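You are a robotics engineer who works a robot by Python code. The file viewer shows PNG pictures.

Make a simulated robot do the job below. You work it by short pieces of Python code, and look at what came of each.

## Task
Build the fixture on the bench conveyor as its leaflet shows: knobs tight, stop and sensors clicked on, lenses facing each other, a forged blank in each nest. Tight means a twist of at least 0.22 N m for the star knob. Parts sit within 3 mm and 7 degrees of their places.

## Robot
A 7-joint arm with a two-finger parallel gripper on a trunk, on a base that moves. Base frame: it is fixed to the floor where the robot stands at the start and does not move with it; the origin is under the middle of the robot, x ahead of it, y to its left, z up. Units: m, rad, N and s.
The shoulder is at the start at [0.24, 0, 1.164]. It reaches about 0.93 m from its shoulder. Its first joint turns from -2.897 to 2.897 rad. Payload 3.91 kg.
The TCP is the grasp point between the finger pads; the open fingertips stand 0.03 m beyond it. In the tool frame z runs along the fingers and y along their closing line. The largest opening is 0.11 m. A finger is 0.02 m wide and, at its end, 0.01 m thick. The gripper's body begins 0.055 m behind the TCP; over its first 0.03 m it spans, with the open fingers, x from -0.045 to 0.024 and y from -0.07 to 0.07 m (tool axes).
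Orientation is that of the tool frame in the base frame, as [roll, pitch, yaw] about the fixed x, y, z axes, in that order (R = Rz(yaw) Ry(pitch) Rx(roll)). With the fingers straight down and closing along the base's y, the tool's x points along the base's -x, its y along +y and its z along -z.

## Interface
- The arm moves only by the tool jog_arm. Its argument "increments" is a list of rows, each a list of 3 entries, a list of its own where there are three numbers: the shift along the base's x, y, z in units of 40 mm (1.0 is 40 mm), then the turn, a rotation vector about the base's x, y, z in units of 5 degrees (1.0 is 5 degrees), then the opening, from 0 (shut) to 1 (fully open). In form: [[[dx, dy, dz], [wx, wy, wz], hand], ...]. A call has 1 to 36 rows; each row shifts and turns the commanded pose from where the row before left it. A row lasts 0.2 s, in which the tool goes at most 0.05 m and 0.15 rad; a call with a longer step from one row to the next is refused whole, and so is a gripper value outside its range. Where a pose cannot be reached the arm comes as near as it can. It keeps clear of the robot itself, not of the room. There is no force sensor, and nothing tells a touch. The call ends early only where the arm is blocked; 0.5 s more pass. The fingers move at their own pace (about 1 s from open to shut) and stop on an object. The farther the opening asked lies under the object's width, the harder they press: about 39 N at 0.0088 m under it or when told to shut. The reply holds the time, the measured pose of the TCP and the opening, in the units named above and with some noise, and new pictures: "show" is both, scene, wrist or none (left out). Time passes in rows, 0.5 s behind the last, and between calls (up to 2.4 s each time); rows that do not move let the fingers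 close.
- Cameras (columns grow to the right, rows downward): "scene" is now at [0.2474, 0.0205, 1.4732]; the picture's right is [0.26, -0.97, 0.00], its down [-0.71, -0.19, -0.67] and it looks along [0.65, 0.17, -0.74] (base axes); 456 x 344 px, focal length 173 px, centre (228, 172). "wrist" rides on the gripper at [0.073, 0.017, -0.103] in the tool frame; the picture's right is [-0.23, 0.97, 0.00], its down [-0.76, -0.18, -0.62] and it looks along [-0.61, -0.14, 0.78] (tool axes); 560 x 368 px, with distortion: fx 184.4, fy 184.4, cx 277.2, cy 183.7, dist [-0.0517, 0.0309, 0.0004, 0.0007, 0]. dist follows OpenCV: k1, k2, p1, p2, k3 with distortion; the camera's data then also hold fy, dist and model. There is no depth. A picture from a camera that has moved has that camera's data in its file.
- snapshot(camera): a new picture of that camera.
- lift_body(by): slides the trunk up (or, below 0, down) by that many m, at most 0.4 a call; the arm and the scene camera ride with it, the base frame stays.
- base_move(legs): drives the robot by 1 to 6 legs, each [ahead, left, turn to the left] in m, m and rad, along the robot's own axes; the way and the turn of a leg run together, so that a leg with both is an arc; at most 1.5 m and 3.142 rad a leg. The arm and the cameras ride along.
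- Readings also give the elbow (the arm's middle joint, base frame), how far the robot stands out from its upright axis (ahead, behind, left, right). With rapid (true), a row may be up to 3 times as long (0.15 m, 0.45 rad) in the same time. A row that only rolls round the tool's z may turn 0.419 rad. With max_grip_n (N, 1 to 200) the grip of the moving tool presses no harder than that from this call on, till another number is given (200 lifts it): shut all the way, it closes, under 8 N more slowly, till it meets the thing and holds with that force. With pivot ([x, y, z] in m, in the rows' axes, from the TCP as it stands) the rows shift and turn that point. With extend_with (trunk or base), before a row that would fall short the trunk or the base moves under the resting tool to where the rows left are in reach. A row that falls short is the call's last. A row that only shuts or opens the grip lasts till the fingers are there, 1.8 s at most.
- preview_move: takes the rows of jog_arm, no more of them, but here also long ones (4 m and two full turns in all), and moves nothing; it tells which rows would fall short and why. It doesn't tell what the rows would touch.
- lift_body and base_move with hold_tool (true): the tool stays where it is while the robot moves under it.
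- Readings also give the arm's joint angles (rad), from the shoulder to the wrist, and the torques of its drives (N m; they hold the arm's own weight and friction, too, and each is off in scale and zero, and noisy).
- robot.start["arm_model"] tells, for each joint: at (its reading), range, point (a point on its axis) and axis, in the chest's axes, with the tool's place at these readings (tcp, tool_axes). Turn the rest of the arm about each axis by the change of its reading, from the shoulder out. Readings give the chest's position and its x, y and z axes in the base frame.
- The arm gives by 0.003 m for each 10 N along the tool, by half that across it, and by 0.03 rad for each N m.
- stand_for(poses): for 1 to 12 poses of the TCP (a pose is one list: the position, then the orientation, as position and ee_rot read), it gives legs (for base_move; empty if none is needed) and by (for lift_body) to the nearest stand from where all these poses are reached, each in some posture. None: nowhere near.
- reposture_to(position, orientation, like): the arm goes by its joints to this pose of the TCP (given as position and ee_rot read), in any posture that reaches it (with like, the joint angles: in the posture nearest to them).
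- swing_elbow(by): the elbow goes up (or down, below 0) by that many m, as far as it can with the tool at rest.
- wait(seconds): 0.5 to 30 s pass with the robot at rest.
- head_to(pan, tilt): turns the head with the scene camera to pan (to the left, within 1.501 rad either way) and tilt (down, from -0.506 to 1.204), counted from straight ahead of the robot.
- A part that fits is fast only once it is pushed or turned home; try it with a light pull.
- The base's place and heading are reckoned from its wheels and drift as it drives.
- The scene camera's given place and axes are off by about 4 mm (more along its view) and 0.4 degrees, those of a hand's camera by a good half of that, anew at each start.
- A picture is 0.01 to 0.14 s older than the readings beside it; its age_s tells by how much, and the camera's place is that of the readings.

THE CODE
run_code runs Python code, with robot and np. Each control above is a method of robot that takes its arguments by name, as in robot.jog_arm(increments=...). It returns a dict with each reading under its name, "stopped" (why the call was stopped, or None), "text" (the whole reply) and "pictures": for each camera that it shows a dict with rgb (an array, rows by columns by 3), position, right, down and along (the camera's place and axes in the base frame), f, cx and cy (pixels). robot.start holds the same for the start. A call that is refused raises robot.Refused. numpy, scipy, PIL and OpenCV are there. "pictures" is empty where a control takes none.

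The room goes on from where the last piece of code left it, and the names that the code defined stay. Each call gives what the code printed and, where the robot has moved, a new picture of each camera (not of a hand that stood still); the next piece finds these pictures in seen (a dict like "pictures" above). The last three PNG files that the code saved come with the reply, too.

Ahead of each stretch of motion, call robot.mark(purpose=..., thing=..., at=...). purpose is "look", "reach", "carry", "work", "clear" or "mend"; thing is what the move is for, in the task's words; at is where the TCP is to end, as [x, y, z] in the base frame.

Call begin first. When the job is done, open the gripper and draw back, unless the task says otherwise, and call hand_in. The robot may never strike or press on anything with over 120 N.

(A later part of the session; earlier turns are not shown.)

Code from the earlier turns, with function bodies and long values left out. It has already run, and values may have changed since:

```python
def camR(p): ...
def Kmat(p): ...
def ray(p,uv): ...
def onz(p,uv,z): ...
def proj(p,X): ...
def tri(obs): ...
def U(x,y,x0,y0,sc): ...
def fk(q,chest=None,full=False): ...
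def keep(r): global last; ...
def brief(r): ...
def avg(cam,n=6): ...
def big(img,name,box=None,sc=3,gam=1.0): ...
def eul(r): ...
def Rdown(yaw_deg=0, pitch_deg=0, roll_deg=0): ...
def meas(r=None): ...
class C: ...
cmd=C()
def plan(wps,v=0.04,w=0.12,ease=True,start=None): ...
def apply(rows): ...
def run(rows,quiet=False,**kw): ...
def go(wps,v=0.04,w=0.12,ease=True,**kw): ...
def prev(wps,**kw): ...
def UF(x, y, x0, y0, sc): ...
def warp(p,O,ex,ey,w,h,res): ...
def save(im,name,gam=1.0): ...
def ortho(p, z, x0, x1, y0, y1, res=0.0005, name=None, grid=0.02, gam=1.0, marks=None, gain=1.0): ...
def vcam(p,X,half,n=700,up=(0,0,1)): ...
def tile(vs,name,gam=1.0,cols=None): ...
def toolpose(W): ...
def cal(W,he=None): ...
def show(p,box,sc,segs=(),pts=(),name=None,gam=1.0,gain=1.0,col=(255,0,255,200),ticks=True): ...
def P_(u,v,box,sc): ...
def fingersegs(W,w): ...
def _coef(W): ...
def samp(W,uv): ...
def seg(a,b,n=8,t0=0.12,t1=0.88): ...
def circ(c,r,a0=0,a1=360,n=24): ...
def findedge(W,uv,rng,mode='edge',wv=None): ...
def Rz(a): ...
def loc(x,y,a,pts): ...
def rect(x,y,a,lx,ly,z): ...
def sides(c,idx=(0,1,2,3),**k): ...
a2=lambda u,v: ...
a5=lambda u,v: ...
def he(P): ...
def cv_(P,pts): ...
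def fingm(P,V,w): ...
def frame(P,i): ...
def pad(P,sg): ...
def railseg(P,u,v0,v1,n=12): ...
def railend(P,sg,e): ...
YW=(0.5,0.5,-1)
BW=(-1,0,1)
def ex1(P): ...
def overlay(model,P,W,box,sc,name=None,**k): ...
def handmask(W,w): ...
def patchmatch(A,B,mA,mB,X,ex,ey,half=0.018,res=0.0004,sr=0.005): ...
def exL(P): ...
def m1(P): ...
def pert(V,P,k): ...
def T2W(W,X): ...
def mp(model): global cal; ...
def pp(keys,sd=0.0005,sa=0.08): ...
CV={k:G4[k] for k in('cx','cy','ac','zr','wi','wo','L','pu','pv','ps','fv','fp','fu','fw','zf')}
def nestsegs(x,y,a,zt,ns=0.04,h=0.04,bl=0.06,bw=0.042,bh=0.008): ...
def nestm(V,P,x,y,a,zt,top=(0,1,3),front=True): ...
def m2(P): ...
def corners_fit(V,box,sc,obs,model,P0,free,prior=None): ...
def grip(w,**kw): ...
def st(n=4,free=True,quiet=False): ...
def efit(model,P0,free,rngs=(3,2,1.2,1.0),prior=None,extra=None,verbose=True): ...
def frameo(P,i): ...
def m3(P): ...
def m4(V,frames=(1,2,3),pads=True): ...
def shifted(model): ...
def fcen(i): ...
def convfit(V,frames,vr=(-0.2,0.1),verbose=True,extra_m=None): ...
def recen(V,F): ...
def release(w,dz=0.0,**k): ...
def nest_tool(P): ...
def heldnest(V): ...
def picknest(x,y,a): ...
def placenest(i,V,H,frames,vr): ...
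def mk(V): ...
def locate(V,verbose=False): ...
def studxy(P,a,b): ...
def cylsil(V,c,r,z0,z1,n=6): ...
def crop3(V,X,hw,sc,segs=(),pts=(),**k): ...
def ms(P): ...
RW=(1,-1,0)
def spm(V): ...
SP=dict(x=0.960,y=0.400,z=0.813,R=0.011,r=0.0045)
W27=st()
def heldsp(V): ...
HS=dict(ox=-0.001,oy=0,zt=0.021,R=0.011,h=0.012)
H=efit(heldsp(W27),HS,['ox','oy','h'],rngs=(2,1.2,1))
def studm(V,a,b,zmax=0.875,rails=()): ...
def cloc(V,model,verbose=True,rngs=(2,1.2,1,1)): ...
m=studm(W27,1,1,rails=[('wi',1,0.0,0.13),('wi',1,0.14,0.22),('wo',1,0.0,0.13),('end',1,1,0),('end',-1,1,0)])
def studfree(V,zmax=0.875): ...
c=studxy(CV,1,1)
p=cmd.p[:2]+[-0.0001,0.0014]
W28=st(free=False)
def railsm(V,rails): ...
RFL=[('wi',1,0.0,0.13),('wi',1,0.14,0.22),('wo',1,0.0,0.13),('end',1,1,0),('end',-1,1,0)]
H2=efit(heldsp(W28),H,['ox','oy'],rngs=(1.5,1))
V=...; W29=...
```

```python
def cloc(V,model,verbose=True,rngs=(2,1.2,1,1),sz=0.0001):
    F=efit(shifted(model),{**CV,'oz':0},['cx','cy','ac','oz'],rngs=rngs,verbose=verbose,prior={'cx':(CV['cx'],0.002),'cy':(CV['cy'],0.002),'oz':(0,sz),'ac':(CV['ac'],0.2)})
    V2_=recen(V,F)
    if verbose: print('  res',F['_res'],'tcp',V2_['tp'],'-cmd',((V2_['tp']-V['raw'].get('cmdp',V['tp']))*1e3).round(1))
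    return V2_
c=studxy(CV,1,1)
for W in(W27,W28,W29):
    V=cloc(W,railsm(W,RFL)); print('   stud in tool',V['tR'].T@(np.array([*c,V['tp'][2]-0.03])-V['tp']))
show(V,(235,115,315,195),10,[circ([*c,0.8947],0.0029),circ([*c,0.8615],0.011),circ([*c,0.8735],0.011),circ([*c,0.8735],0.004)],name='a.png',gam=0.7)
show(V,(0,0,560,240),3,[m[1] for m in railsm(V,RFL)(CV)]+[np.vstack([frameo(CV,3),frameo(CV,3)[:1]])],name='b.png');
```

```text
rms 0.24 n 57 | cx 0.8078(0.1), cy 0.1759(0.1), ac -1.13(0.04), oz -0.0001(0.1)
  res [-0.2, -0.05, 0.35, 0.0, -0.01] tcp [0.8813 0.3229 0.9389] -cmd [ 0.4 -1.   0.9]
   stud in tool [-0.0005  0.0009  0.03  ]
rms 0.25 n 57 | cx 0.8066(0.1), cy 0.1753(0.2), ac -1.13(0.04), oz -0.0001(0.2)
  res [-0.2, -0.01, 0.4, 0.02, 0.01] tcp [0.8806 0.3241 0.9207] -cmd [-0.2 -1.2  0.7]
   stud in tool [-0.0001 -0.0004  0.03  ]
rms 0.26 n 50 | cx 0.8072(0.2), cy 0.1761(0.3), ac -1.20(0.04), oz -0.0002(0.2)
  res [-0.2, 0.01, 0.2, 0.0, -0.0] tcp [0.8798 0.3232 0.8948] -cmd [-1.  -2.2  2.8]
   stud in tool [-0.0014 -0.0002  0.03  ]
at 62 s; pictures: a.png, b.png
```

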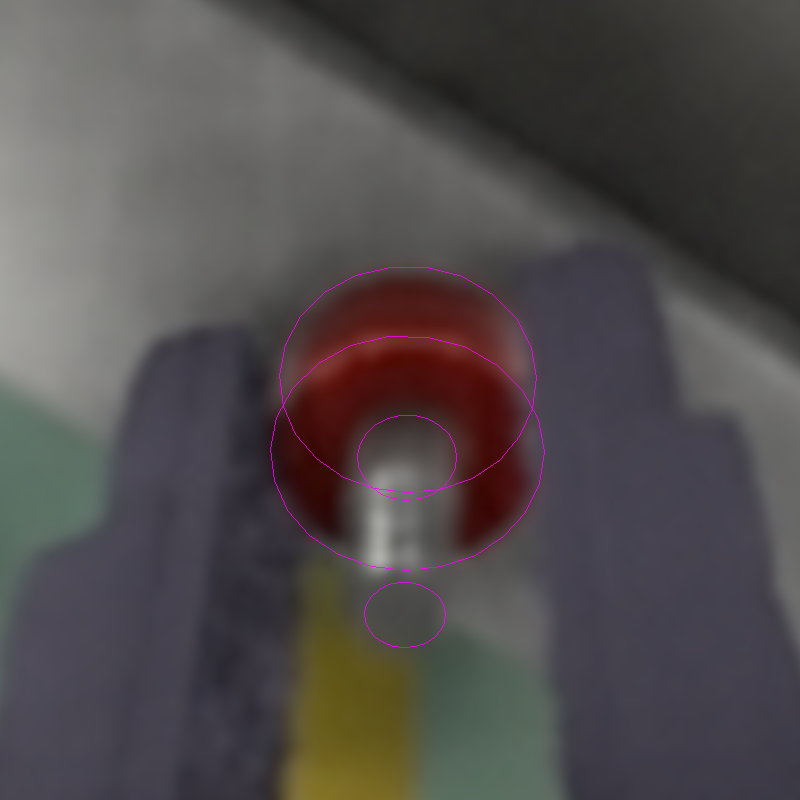

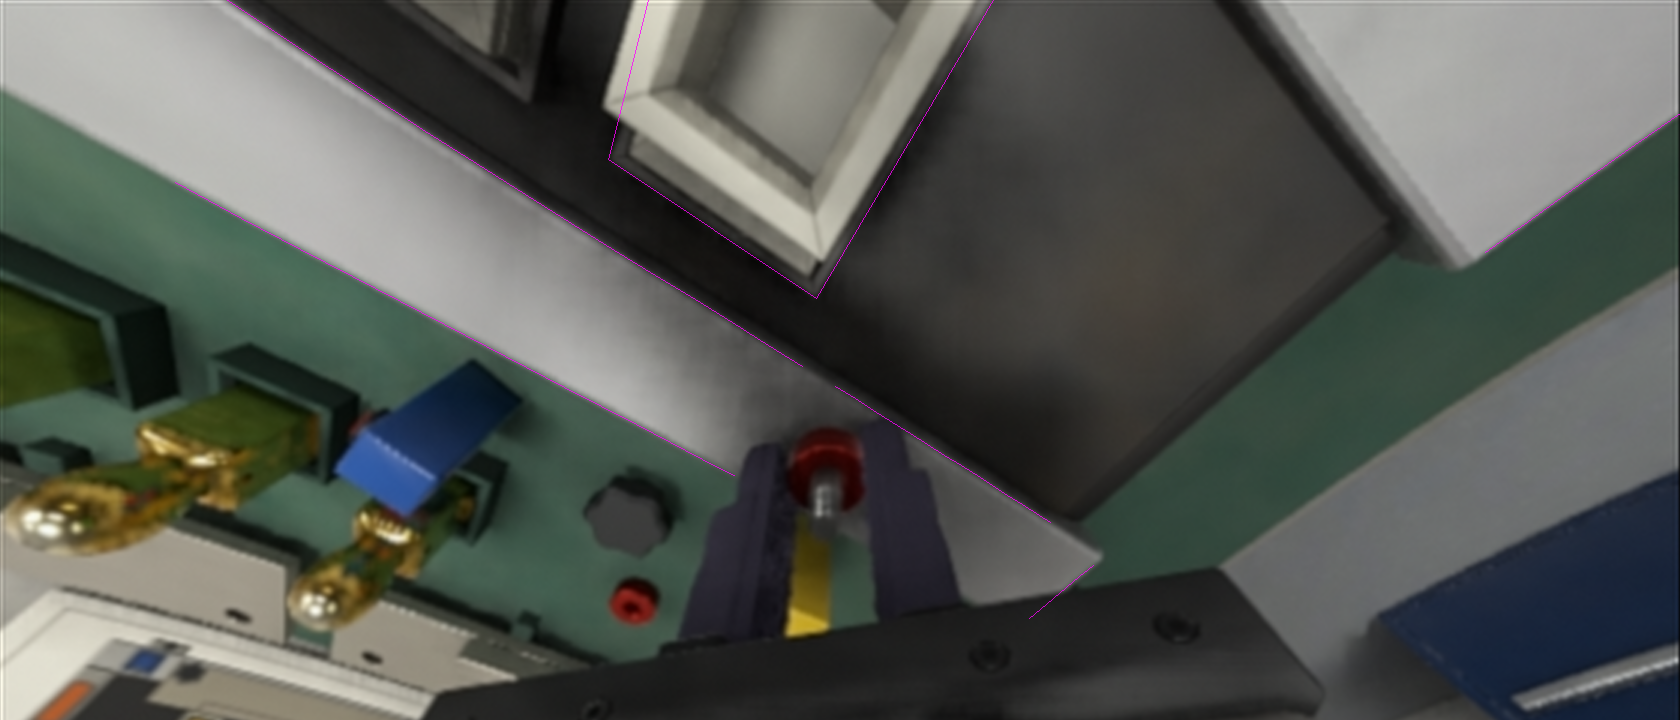

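```python
p=cmd.p.copy()
robot.mark(purpose='clear',thing='red spacer',at=[p[0],p[1],0.94])
run(plan([(cmd.p+[-0.001,-0.001,0.002],None,None)])+[[[0,0,0],[0,0,0],0.034/0.11]],quiet=True)
robot.mark(purpose='reach',thing='second red spacer',at=[1.021,0.300,0.834])
go([([p[0],p[1],0.935],None),([0.91,0.32,0.945],Rdown(35)),([1.005,0.302,0.925],Rdown(3),0.036),([1.021,0.300,0.90],Rdown(0)),([1.021,0.300,0.875],None,None,0.025)])
W30=st()
def findsp(W,x,y):
    F=efit(spm(W),{**SP,'x':x,'y':y},['x','y'],rngs=(3,2,1.2,1)); print(F['_res']); return F
F=findsp(W30,1.021,0.300)
overlay(spm(W30),F,W30,(170,40,390,220),4,'a.png',gam=0.8);
```

```text
t 65.1 pos [1.0191 0.2992 0.8756] err mm [-1.9 -0.8  0.6] rot err deg [-0.03 -0.23 -0.15] open 0.0358
   q [0.581, 1.485, -1.698, 1.52, 1.489, -1.438, 0.951] tq [-0.97, 15.36, 9.55, 0.61, 0.06, -0.11, 0.06] elb [0.7819, 0.0285, 1.1295] chz 1.1672
est [1.0203 0.2995 0.8749] cam-cmd [-0.9 -1.4 -0.5] read-cmd [-1.9 -0.8  0.6] rot [-0.04 -0.25 -0.18]
rms 0.35 n 46 | x 1.0223(0.1), y 0.3005(0.1)
[0.05, -0.11, 0.09]
at 65 s; pictures: scene, wrist, a.png
```

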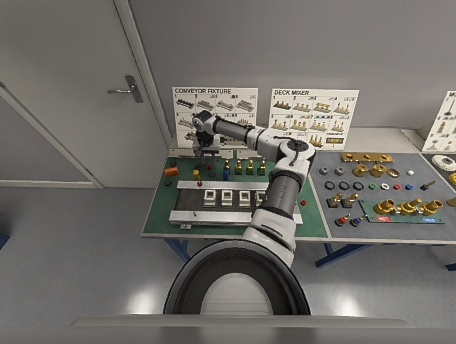

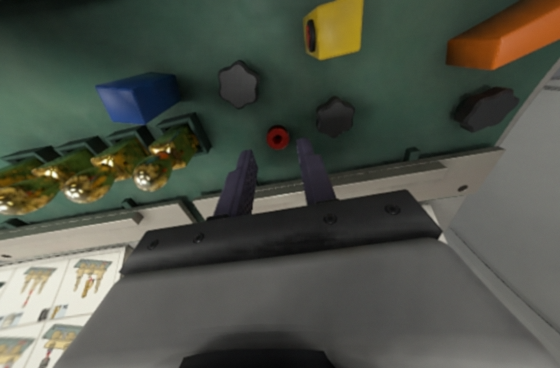

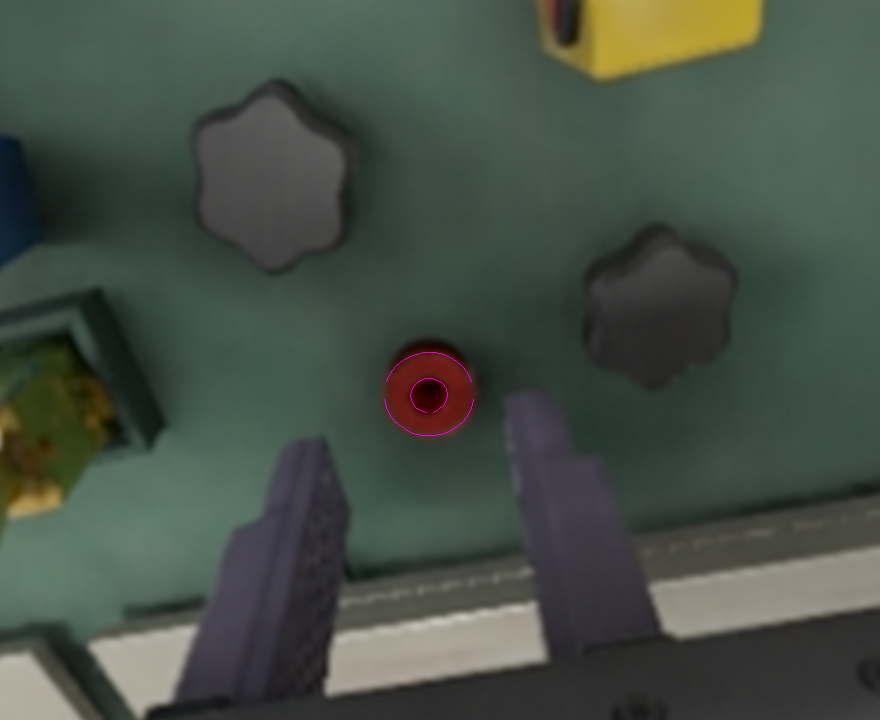

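```python
V=W30
for uv in([141,229],[408,189]):
    X=onz(V,uv,V['tp'][2]+0.055); print('body corner',V['tR'].T@(X-V['tp']))
for nm,u30,u27 in(('b1',(148,177),(412/3,517/3)),('b2',(78,188),(222/3,447/3))):
    print(nm,tri([(W30,u30),(W27,u27)]))
show(W30,(0,60,220,230),6,name='a.png',gam=0.8);
```

```text
body corner [ 0.0239 -0.0561 -0.0551]
body corner [ 0.0221  0.0555 -0.0551]
b1 (array([0.9993, 0.2108, 0.8762]), [[0.3, -0.5], [-0.3, 0.2]])
b2 (array([0.9955, 0.1561, 0.8795]), [[-0.6, 1.0], [0.9, -0.5]])
at 65 s; pictures: a.png
```

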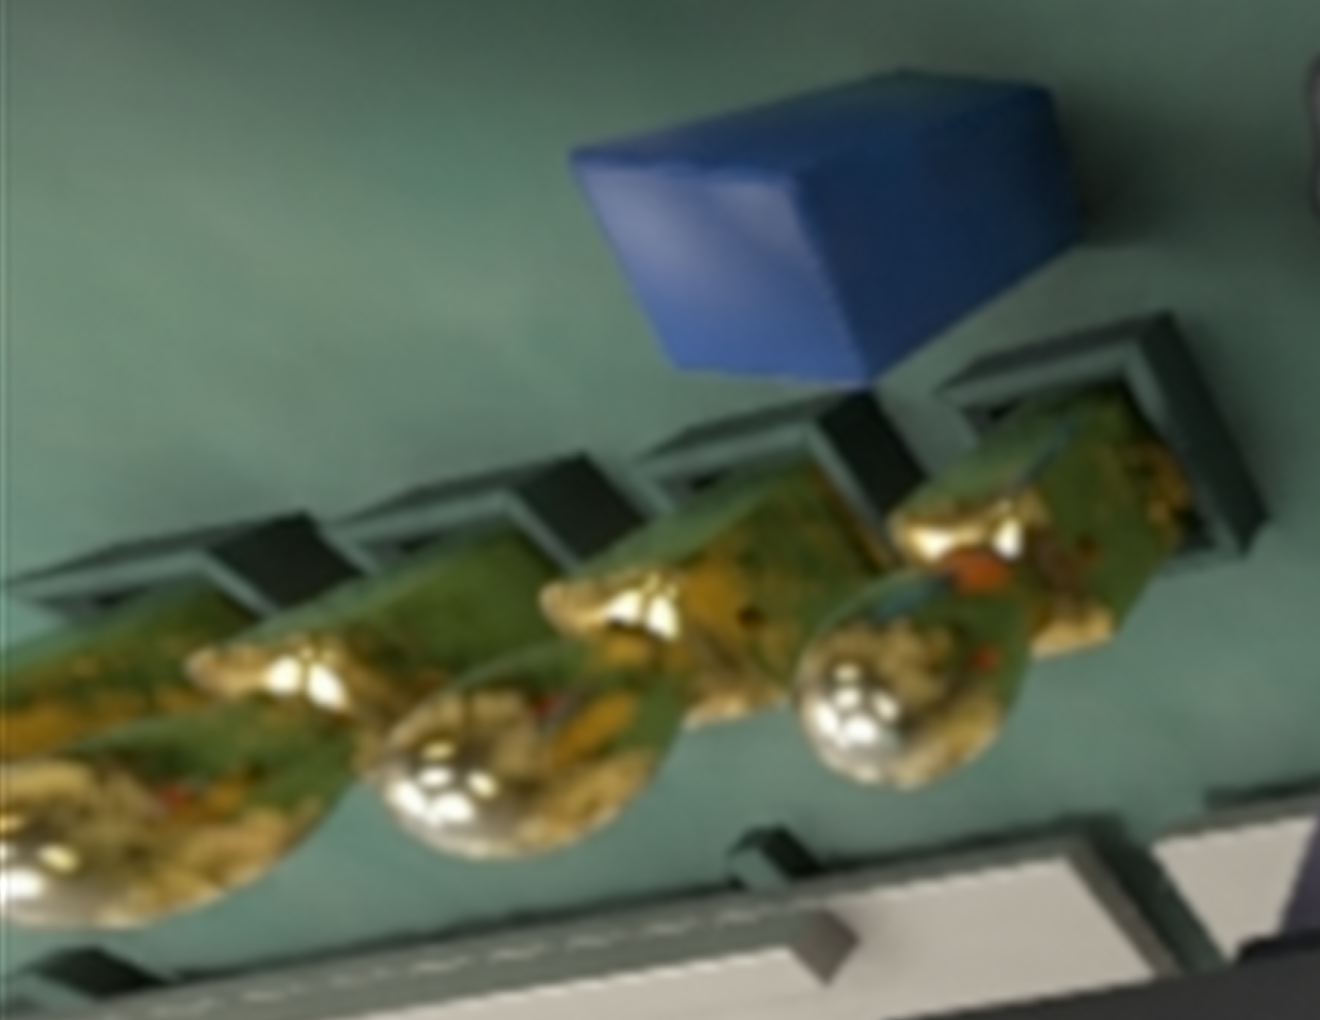

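```python
def picksp(F):
    e=cmd.p[:2]-0*0
    x,y=F['x']+0.0005,F['y']
    go([([x,y,0.855],None),([x,y,0.834],None)],v=0.018,quiet=True)
    W=st(); F2=findsp(W,F['x'],F['y'])
    o=W['tR'].T@(np.array([F2['x'],F2['y'],0.813])-W['tp']); print('in tool',o)
    if np.abs(o[:2]).max()>0.004 or None in F2['_res']: return None
    grip(0.0,quiet=True); print('open',last['opening'])
    return o if 0.019<last['opening']<0.023 else None
o=picksp(F)
if o is not None:
    c=studxy(CV,-1,1); p=cmd.p.copy()
    robot.mark(purpose='carry',thing='second red spacer',at=[*c,0.895])
    go([([p[0],p[1],0.89],None),([0.99,0.304,0.945],None),([0.9,0.312,0.958],None),([0.77,0.324,0.955],None),([*c,0.947],None),([*c,0.938],None,None,0.02)])
    W31=st()
    H=efit(heldsp(W31),{**HS,'h':0.0086},['ox','oy'],rngs=(2,1.2,1)); print(H['_res'])
    RNL=[('wi',-1,0.0,0.12),('wi',-1,0.18,0.23),('wo',-1,0.0,0.13),('wo',-1,0.13,0.23),('end',-1,1,0)]
    show(W31,(0,0,560,240),3,[m[1] for m in studm(W31,-1,1,rails=RNL)(CV)]+[m[1] for m in heldsp(W31)(H)],name='a.png')
```

```text
est [1.0227 0.3005 0.8348] cam-cmd [-0.3 -0.2  2. ] read-cmd [-0.4 -0.3  1. ] rot [-0.02 -0.09 -0.15]
rms 0.30 n 46 | x 1.0214(0.1), y 0.3002(0.1)
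[-0.05, -0.0, 0.3]
in tool [ 0.0013 -0.0003  0.0218]
open 0.0206
t 69.6 pos [0.7389 0.3253 0.9397] err mm [-2.5 -1.3  1.7] rot err deg [-0.03 -0.11 -0.15] open 0.0205
   q [0.798, 1.566, -1.66, 2.468, 1.496, -1.52, 1.674] tq [-0.73, 9.42, 7.62, 0.8, 0.0, -0.02, 0.11] elb [0.7396, -0.0341, 1.1664] chz 1.1703
est [0.7402 0.326  0.9384] cam-cmd [-1.8 -1.3 -0. ] read-cmd [-2.5 -1.3  1.7] rot [-0.03 -0.11 -0.17]
rms 0.40 n 14 | ox 0.0003(0.1), oy 0.0010(0.2)
[-0.11, -0.09, 0.45]
at 70 s; pictures: scene, wrist, a.png
```

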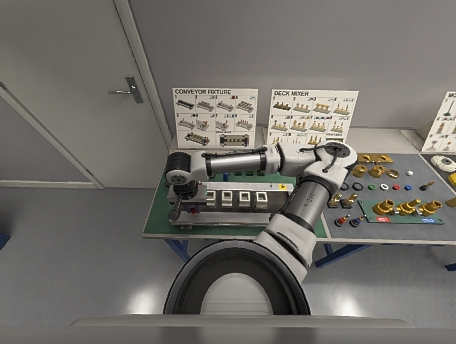

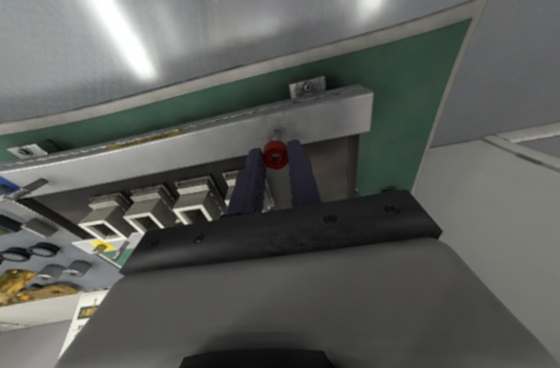

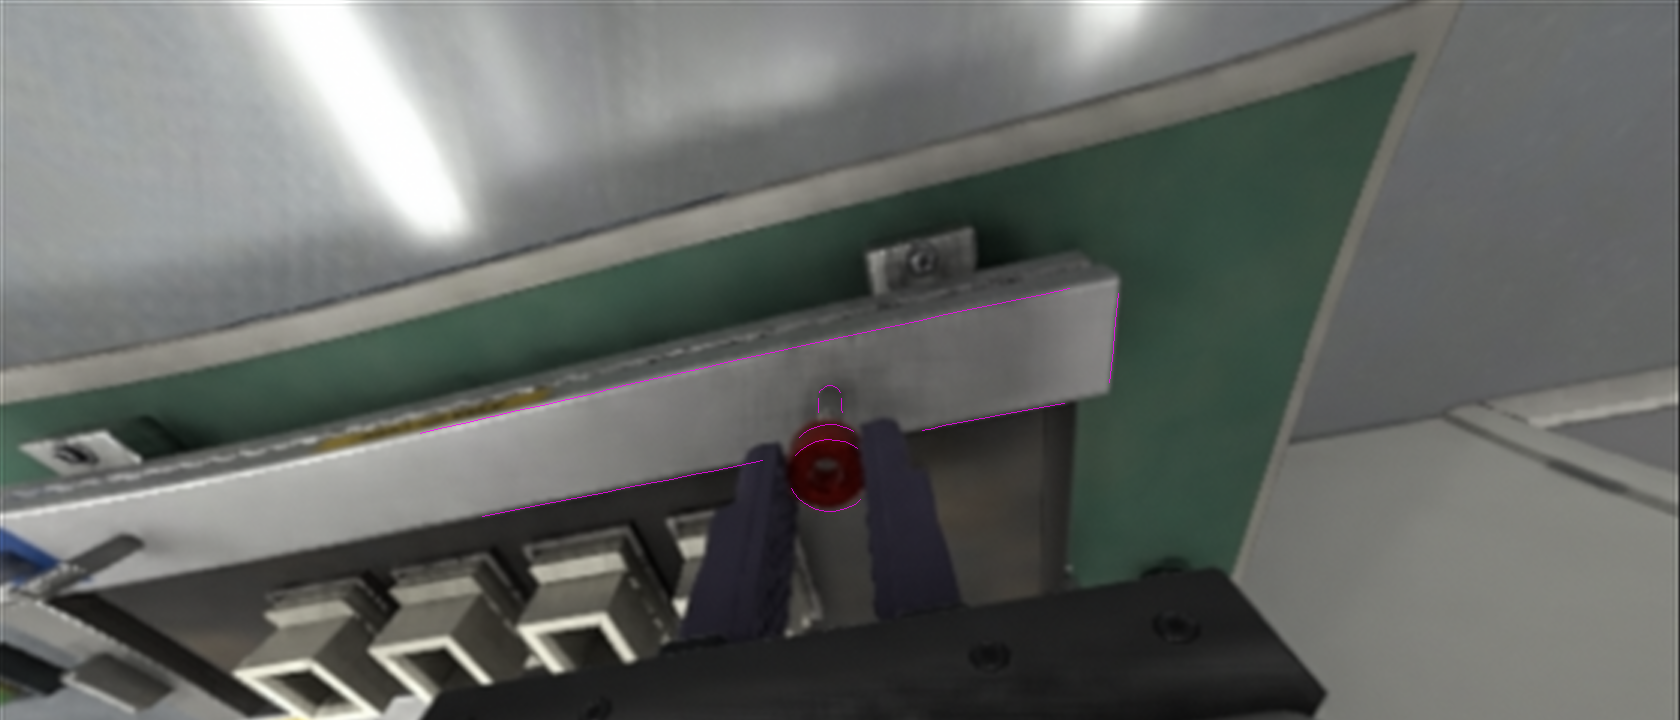

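```python
CV['wo']=0.0895
H=efit(heldsp(W31),{**HS,'h':0.0086,'ox':0.0013,'oy':0.0,'zt':0.0215},['ox','oy'],rngs=(2,1.2,1)); print(H['_res'])
RNL=[('wi',-1,-0.1,0.11),('wi',-1,0.185,0.23),('wo',-1,0.0,0.13),('wo',-1,0.13,0.23),('end',-1,1,0)]
V=cloc(W31,studm(W31,-1,1,rails=RNL),sz=0.0002)
c=studxy(CV,-1,1); F=efit(studfree(V),dict(x=c[0],y=c[1]),['x','y'],rngs=(1.5,1)); print(c, c-T2W(V,[H['ox'],0,0.03])[:2])
show(V,(235,105,315,185),10,[m[1] for m in studm(V,-1,1)(CV)]+[m[1] for m in heldsp(V)(H)],name='b.png');
```

```text
rms 0.22 n 29 | ox 0.0015(0.1), oy 0.0003(0.1)
[0.02, 0.21, -0.03]
rms 0.32 n 85 | cx 0.8080(0.2), cy 0.1754(0.1), ac -1.17(0.04), oz -0.0010(0.3)
  res [0.35, -0.25, 0.34, 0.2, 0.11, -0.25, 0.11, -0.01] tcp [0.7403 0.3259 0.9394] -cmd [-1.  -0.8  1.4]
rms 0.32 n 22 | x 0.7418(0.1), y 0.3266(0.1)
[0.7414 0.3266] [0.0025 0.0008]
at 70 s; pictures: b.png
```

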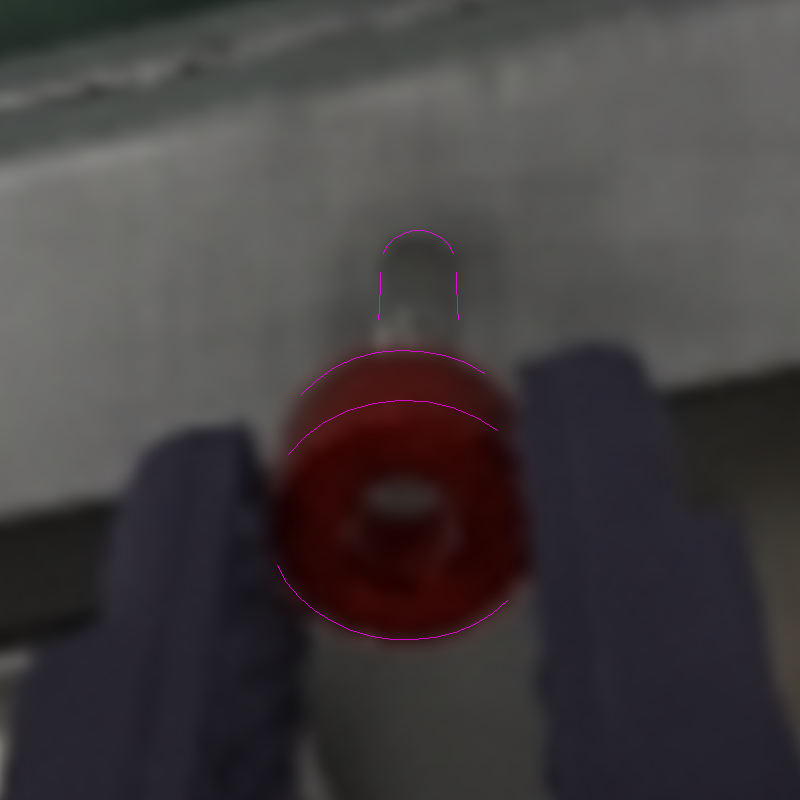

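```python
def seatsp(d,H,zoff=0.0):
    p=cmd.p[:2]+d
    go([([*p,0.932],None),([*p,0.920],None)],v=0.007)
    W=st(free=False)
    H2=efit(heldsp(W),H,['ox','oy'],rngs=(1.5,1))
    if W['tp'][2]<0.9235 and abs(H2['ox']-H['ox'])<0.001:
        go([([*p,0.893+zoff],None)],v=0.012)
        Wb=st(free=False)
        tile([show(W,(235,105,315,185),5,gam=.7),show(Wb,(235,105,315,185),5,gam=.7)],'a.png')
        return Wb
    show(W,(235,105,315,185),8,gam=.7,name='a.png')
W32=seatsp([0.0016,0.0006],H)
```

```text
t 70.8 pos [0.7416 0.3275 0.9192] err mm [-1.4  0.3 -0.8] rot err deg [-0.03 -0.11 -0.15] open 0.0205
   q [0.791, 1.541, -1.714, 2.454, 1.438, -1.503, 1.67] tq [-1.48, 9.56, 7.58, 0.86, -0.02, -0.02, 0.12] elb [0.7396, -0.0324, 1.154] chz 1.1703
est [0.7422 0.3276 0.9193] cam-cmd [-0.1  0.4 -0.6] read-cmd [-1.4  0.3 -0.8] rot [ 0.   -0.09 -0.18]
rms 0.27 n 27 | ox 0.0016(0.1), oy 0.0001(0.1)
t 71.7 pos [0.7404 0.3278 0.8952] err mm [-2.6  0.6  2.2] rot err deg [-0.15 -0.17 -0.32] open 0.0205
   q [0.785, 1.508, -1.787, 2.438, 1.363, -1.484, 1.67] tq [-1.68, 7.99, 5.71, 1.18, -0.11, 0.74, 0.12] elb [0.7402, -0.0322, 1.1417] chz 1.1705
est [0.7409 0.3271 0.8955] cam-cmd [-1.6 -0.8  2.8] read-cmd [-2.6  0.6  2.2] rot [-0.15 -0.18 -0.25]
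at 72 s; pictures: scene, wrist, a.png
```

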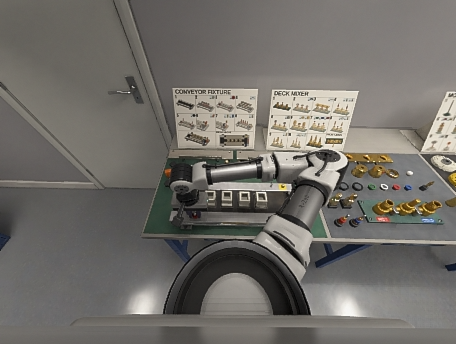

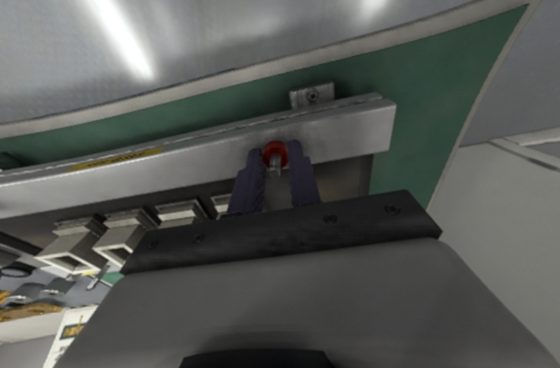

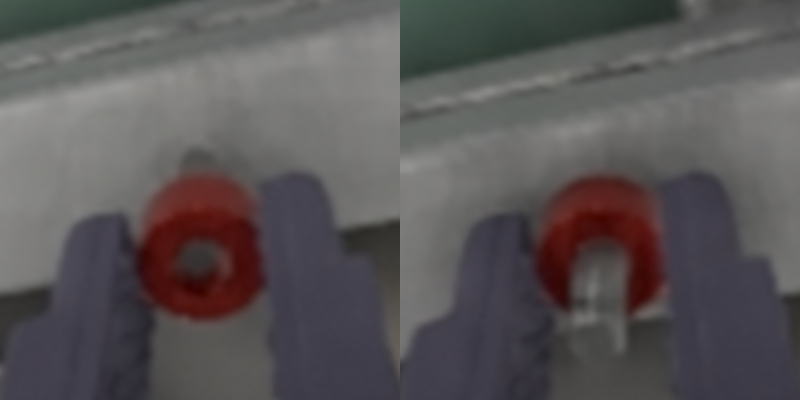

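```python
def leavesp():
    p=cmd.p.copy()
    robot.mark(purpose='clear',thing='red spacer',at=[p[0],p[1],0.94])
    run(plan([(cmd.p+[0,0,0.002],None,None)])+[[[0,0,0],[0,0,0],0.034/0.11]],quiet=True); return p
p=leavesp()
robot.mark(purpose='reach',thing='third red spacer',at=[0.883,-0.104,0.834])
wp=[([p[0],p[1],0.94],None),([0.76,0.29,0.96],Rdown(8)),([0.875,-0.07,0.95],Rdown(78),0.036),([0.883,-0.104,0.925],Rdown(85)),([0.883,-0.104,0.875],None,None,0.025)]
prev(wp); go(wp)
W33=st()
F=findsp(W33,0.883,-0.104)
overlay(spm(W33),F,W33,(130,20,430,220),4,'a.png',gam=0.8);
```

```text
every row is in reach
t 77.6 pos [ 0.8825 -0.1055  0.8769] err mm [-0.5 -1.5  1.9] rot err deg [ 0.09 -0.27 -0.11] open 0.0358
   q [1.491, 1.487, -1.71, 1.721, 1.468, -1.443, -1.241] tq [-0.99, 14.48, 9.78, 0.73, 0.08, -0.13, 0.09] elb [0.5269, -0.1549, 1.1323] chz 1.1641
est [ 0.8826 -0.1048  0.8757] cam-cmd [-1.3 -1.7  0.7] read-cmd [-0.5 -1.5  1.9] rot [ 0.16 -0.19 -0.15]
rms 0.33 n 46 | x 0.8828(0.1), y -0.1035(0.1)
[0.05, 0.0, 0.4]
at 78 s; pictures: scene, wrist, a.png
```

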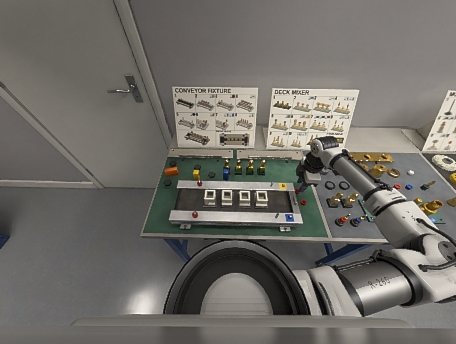

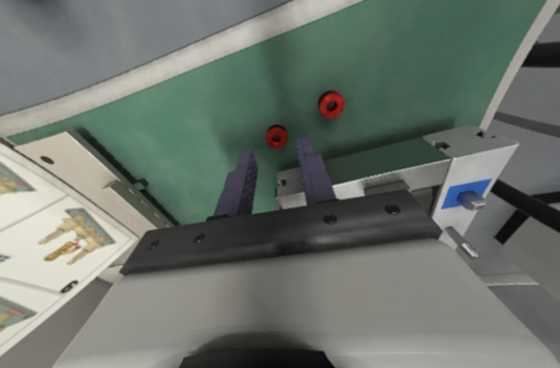

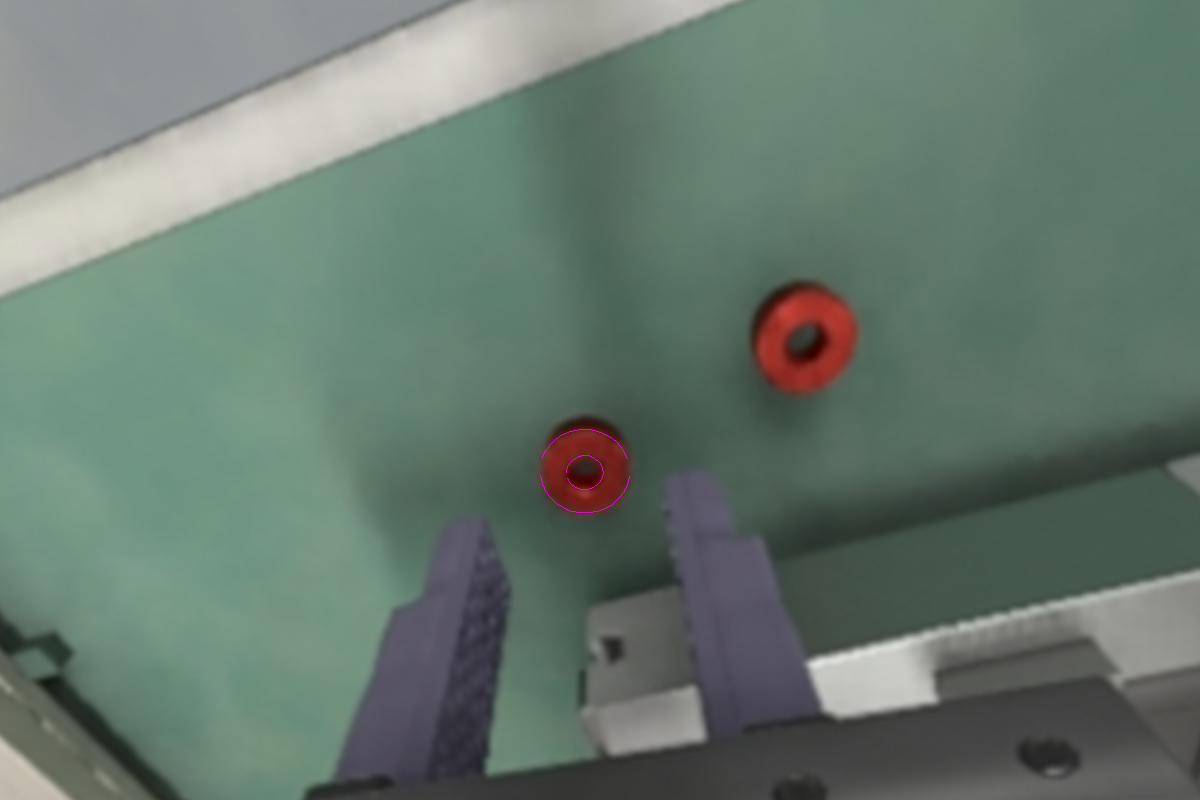

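```python
F4=findsp(W33,0.8265,-0.118)
def picksp(F,d=(0.0005,0)):
    x,y=F['x']+d[0],F['y']+d[1]
    go([([x,y,0.855],None),([x,y,0.834],None)],v=0.018,quiet=True)
    W=st(); F2=findsp(W,F['x'],F['y'])
    o=W['tR'].T@(np.array([F2['x'],F2['y'],0.813])-W['tp']); print('in tool',o)
    if np.abs(o[:2]).max()>0.004 or None in F2['_res']: return None
    grip(0.0,quiet=True); print('open',last['opening'])
    return o if 0.019<last['opening']<0.023 else None
o=picksp(F,(0.0003,0.0005))
if o is not None:
    c=studxy(CV,1,-1); p=cmd.p.copy(); c2=c-(Rdown(70)@[o[0],0,0])[:2]
    robot.mark(purpose='carry',thing='third red spacer',at=[*c,0.895])
    go([([p[0],p[1],0.90],None),([0.882,-0.085,0.935],Rdown(82)),([0.877,-0.005,0.950],Rdown(72)),([*c2,0.947],Rdown(70)),([*c2,0.938],None,None,0.02)])
    W34=st()
    H=efit(heldsp(W34),{**HS,'h':0.0086,'ox':o[0],'zt':o[2]},['ox','oy'],rngs=(2,1.2,1)); print(H['_res'])
    def padm(V,sg,idx): return lambda P:[(V,x,'edge',YW if sg>0 else BW) for x in sides(pad(P,sg),idx)]
    def comb(*ms): return lambda P:sum([m(P) for m in ms],[])
    RFR=[('wi',1,-0.235,-0.16),('wo',1,-0.235,-0.16),('end',1,-1,0)]
    m=comb(studm(W34,1,-1,rails=RFR),padm(W34,1,(0,1,2)))
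    V=cloc(W34,m,sz=0.0002)
    F=efit(studfree(V),dict(x=c[0],y=c[1]),['x','y'],rngs=(1.5,1)); print(c, c-T2W(V,[H['ox'],0,0.03])[:2])
    show(V,(180,20,400,200),6,[x[1] for x in m(CV)]+[x[1] for x in heldsp(V)(H)],name='a.png')
```

```text
rms 0.32 n 44 | x 0.8268(0.1), y -0.1177(0.1)
[0.21, 0.44, -0.13]
est [ 0.8823 -0.103   0.8336] cam-cmd [-1.5 -0.6 -0.5] read-cmd [-1.6 -0.1 -0.6] rot [ 0.18 -0.12 -0.12]
rms 0.36 n 44 | x 0.8815(0.1), y -0.1032(0.1)
[0.07, -0.13, 0.14]
in tool [0.0003 0.0008 0.0206]
open 0.0208
t 81.5 pos [0.8748 0.0238 0.9387] err mm [-0.5 -0.4  0.7] rot err deg [ 0.1  -0.07  0.05] open 0.0208
   q [1.405, 1.56, -1.623, 2.009, 1.539, -1.525, -0.621] tq [-1.4, 12.25, 9.87, 0.37, 0.1, 0.05, 0.05] elb [0.557, -0.151, 1.1586] chz 1.1643
est [0.875  0.0243 0.9384] cam-cmd [-0.8  0.   0.9] read-cmd [-0.5 -0.4  0.7] rot [ 0.12 -0.11  0.14]
rms 0.29 n 32 | ox 0.0002(0.1), oy -0.0000(0.1)
[-0.2, -0.3, -0.1]
rms 0.32 n 75 | cx 0.8085(0.3), cy 0.1763(0.1), ac -1.00(0.10), oz -0.0005(0.3)
  res [0.07, -0.12, 0.01, 0.26, 0.64, 0.25, 0.34, 0.14, -0.41] tcp [0.8746 0.0231 0.9389] -cmd [-0.7 -1.1  0.9]
rms 0.12 n 20 | x 0.8753(0.1), y 0.0239(0.1)
[0.8752 0.0239] [0.0006 0.0009]
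at 81 s; pictures: scene, wrist, a.png
```

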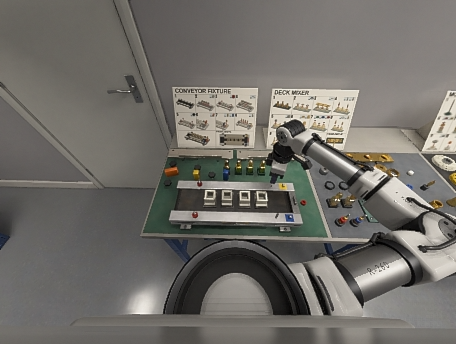

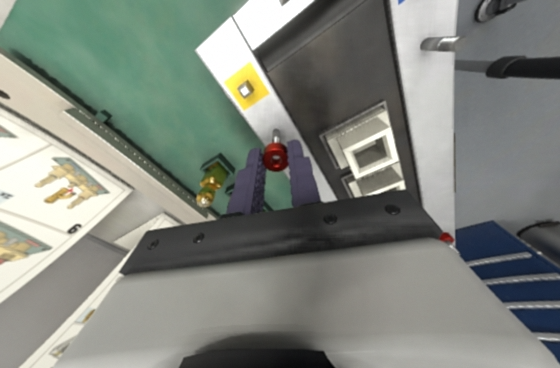

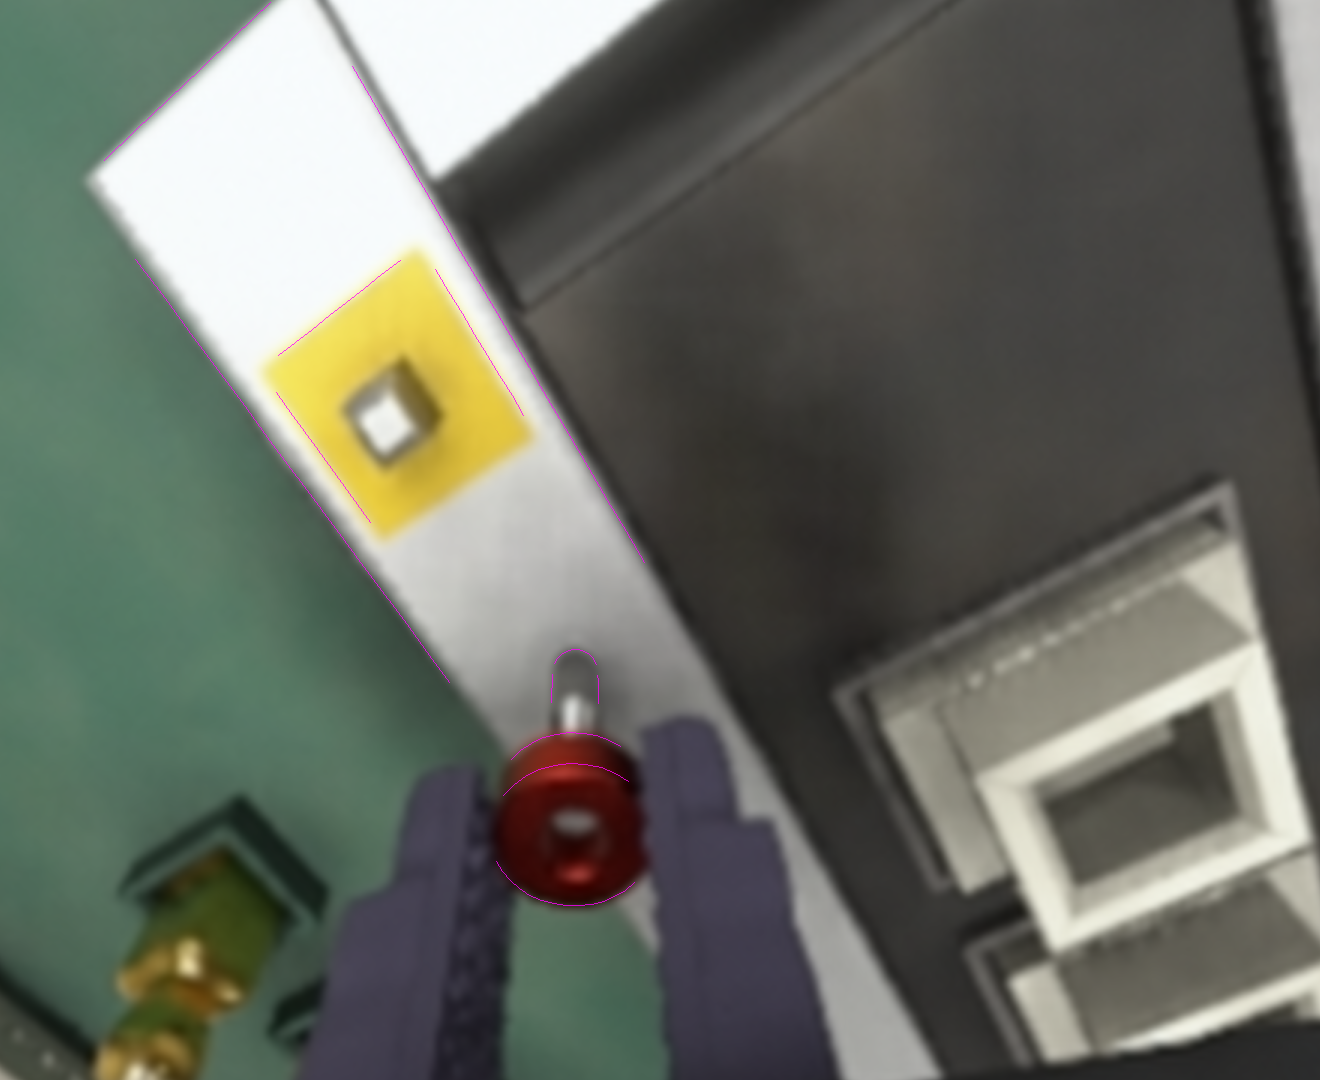

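```python
W35=seatsp([0.0002,0.0002],H)
if W35 is not None and W35['tp'][2]<0.8965:
    p=leavesp()
    robot.mark(purpose='reach',thing='fourth red spacer',at=[0.8265,-0.118,0.834])
    go([([p[0],p[1],0.94],None),([0.865,-0.01,0.948],None),([0.83,-0.105,0.935],Rdown(58),0.036),([0.8265,-0.1175,0.91],Rdown(55)),([0.8265,-0.1175,0.875],None,None,0.025)])
    W36=st()
    F=findsp(W36,0.8265,-0.118)
    overlay(spm(W36),F,W36,(170,40,390,220),4,'b.png',gam=0.8)
```

```text
t 82.6 pos [0.8748 0.0235 0.9211] err mm [-0.7 -0.9  1.1] rot err deg [ 0.1  -0.06  0.22] open 0.0208
   q [1.401, 1.536, -1.653, 1.998, 1.506, -1.508, -0.627] tq [-0.86, 12.35, 9.72, 0.08, -0.27, 0.21, 0.06] elb [0.5557, -0.1486, 1.1494] chz 1.1643
est [0.875  0.0231 0.9202] cam-cmd [-0.4 -1.6 -0.6] read-cmd [-0.7 -0.9  1.1] rot [ 0.1  -0.06  0.26]
rms 0.18 n 32 | ox 0.0001(0.1), oy 0.0000(0.1)
t 83.7 pos [0.8746 0.0235 0.8928] err mm [-0.9 -0.9 -0.2] rot err deg [ 0.18 -0.16  0.22] open 0.0208
   q [1.398, 1.506, -1.71, 1.99, 1.456, -1.466, -0.627] tq [-0.92, 12.12, 9.49, 0.74, -0.04, -0.04, 0.03] elb [0.5599, -0.1484, 1.1419] chz 1.166
est [0.8746 0.0239 0.8929] cam-cmd [-0.9 -0.   0.1] read-cmd [-0.9 -0.9 -0.2] rot [ 0.2  -0.18  0.22]
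t 86.6 pos [ 0.8247 -0.1184  0.876 ] err mm [-1.8 -0.9  1. ] rot err deg [0.09 0.12 0.1 ] open 0.0353
   q [1.649, 1.506, -1.726, 1.861, 1.464, -1.44, -0.742] tq [-1.33, 12.93, 9.32, 0.54, -0.05, 0.02, 0.05] elb [0.469, -0.1608, 1.1321] chz 1.1603
est [ 0.826  -0.118   0.8755] cam-cmd [-0.4 -1.4  0.9] read-cmd [-1.8 -0.9  1. ] rot [0.1  0.1  0.09]
rms 0.31 n 44 | x 0.8270(0.1), y -0.1184(0.1)
[0.07, 0.07, 0.31]
at 87 s; pictures: scene, wrist, a.png, b.png
```

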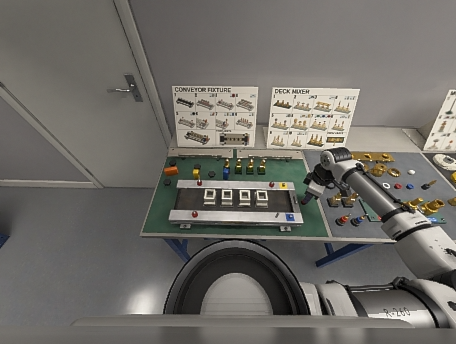

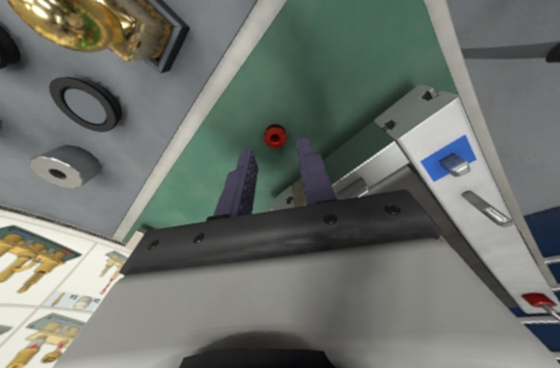

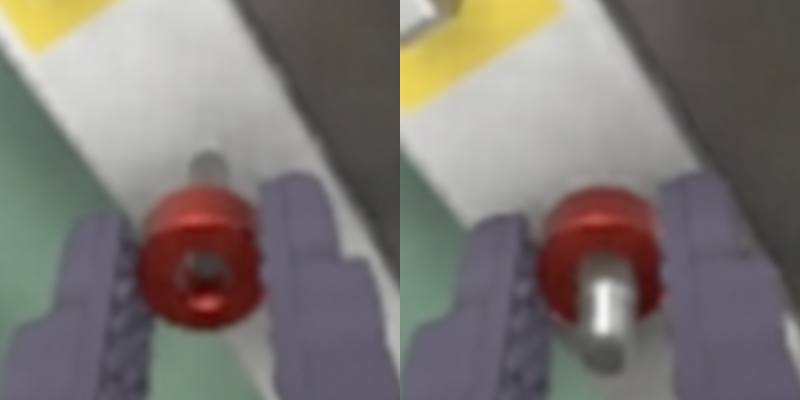

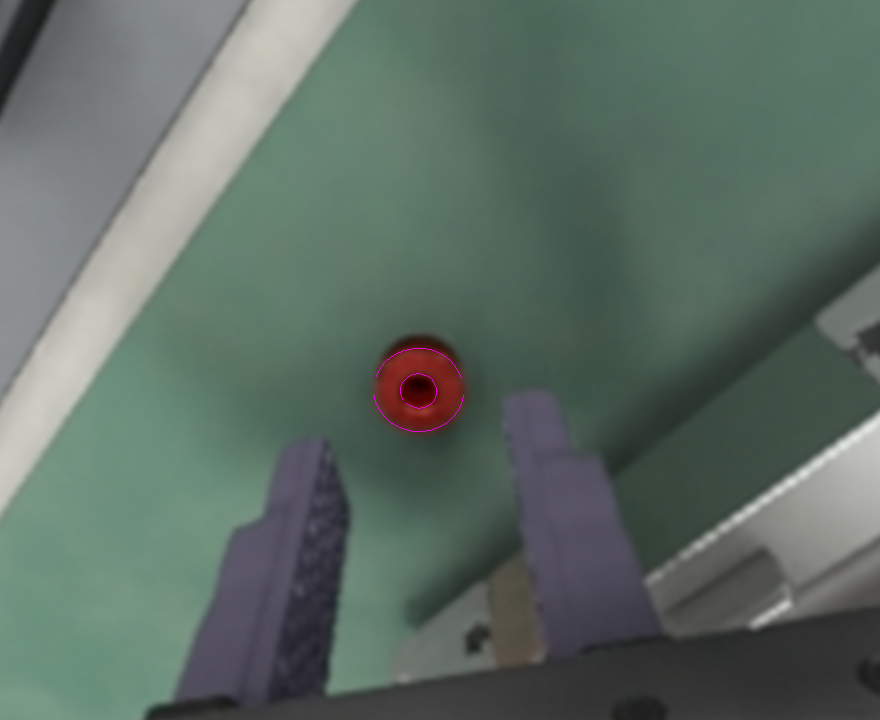

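```python
o=picksp(F,(0.0003,0.0005))
if o is not None:
    c=studxy(CV,-1,-1); p=cmd.p.copy(); c2=c-(Rdown(20)@[o[0],0,0])[:2]+[0.0005,0.0003]
    robot.mark(purpose='carry',thing='fourth red spacer',at=[*c,0.895])
    go([([p[0],p[1],0.90],None),([0.815,-0.10,0.935],Rdown(50)),([0.75,0.0,0.950],Rdown(24)),([*c2,0.947],Rdown(20)),([*c2,0.938],None,None,0.02)])
    W37=st()
    H=efit(heldsp(W37),{**HS,'h':0.0086,'ox':o[0],'zt':o[2]},['ox','oy'],rngs=(2,1.2,1)); print(H['_res'])
    RNR=[('wi',-1,-0.11,0.0),('wo',-1,-0.235,0.05),('end',-1,-1,0)]
    m=comb(studm(W37,-1,-1,rails=RNR),padm(W37,-1,(1,2,3)))
    V=cloc(W37,m,sz=0.0002)
    F=efit(studfree(V),dict(x=c[0],y=c[1]),['x','y'],rngs=(1.5,1)); print(c, c-T2W(V,[H['ox'],0,0.03])[:2])
    show(V,(180,40,420,200),5,[x[1] for x in m(CV)]+[x[1] for x in heldsp(V)(H)],name='a.png')
```

```text
est [ 0.8273 -0.118   0.834 ] cam-cmd [-0.2 -0.7 -0.4] read-cmd [-0.2 -0.4  0.7] rot [0.13 0.06 0.17]
rms 0.34 n 42 | x 0.8270(0.1), y -0.1174(0.1)
[-0.1, -0.08, 0.28]
in tool [-0.0003  0.0006  0.021 ]
open 0.0205
t 90.8 pos [0.7339 0.0269 0.9365] err mm [-2.   0.1 -1.5] rot err deg [-0.01  0.12 -0.14] open 0.0205
   q [1.772, 1.567, -1.642, 2.416, 1.515, -1.527, 0.298] tq [-0.8, 9.53, 7.94, 0.61, -0.06, -0.12, 0.08] elb [0.4281, -0.1589, 1.1616] chz 1.1638
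est [0.7349 0.0268 0.9371] cam-cmd [-1.7 -0.9 -1.4] read-cmd [-2.   0.1 -1.5] rot [ 0.04  0.09 -0.17]
rms 0.15 n 29 | ox 0.0001(0.1), oy 0.0001(0.1)
[-0.11, -0.09, -0.09]
rms 0.23 n 79 | cx 0.8081(0.2), cy 0.1757(0.1), ac -1.15(0.04), oz -0.0005(0.3)
  res [-0.11, 0.19, 0.21, 0.2, -0.1, -0.05, -0.05, 0.0, -0.11] tcp [0.7352 0.0263 0.9375] -cmd [-0.6 -0.5 -0.5]
rms 0.22 n 17 | x 0.7360(0.1), y 0.0266(0.1)
[0.7356 0.0266] [0.0006 0.0003]
at 91 s; pictures: scene, wrist, a.png
```

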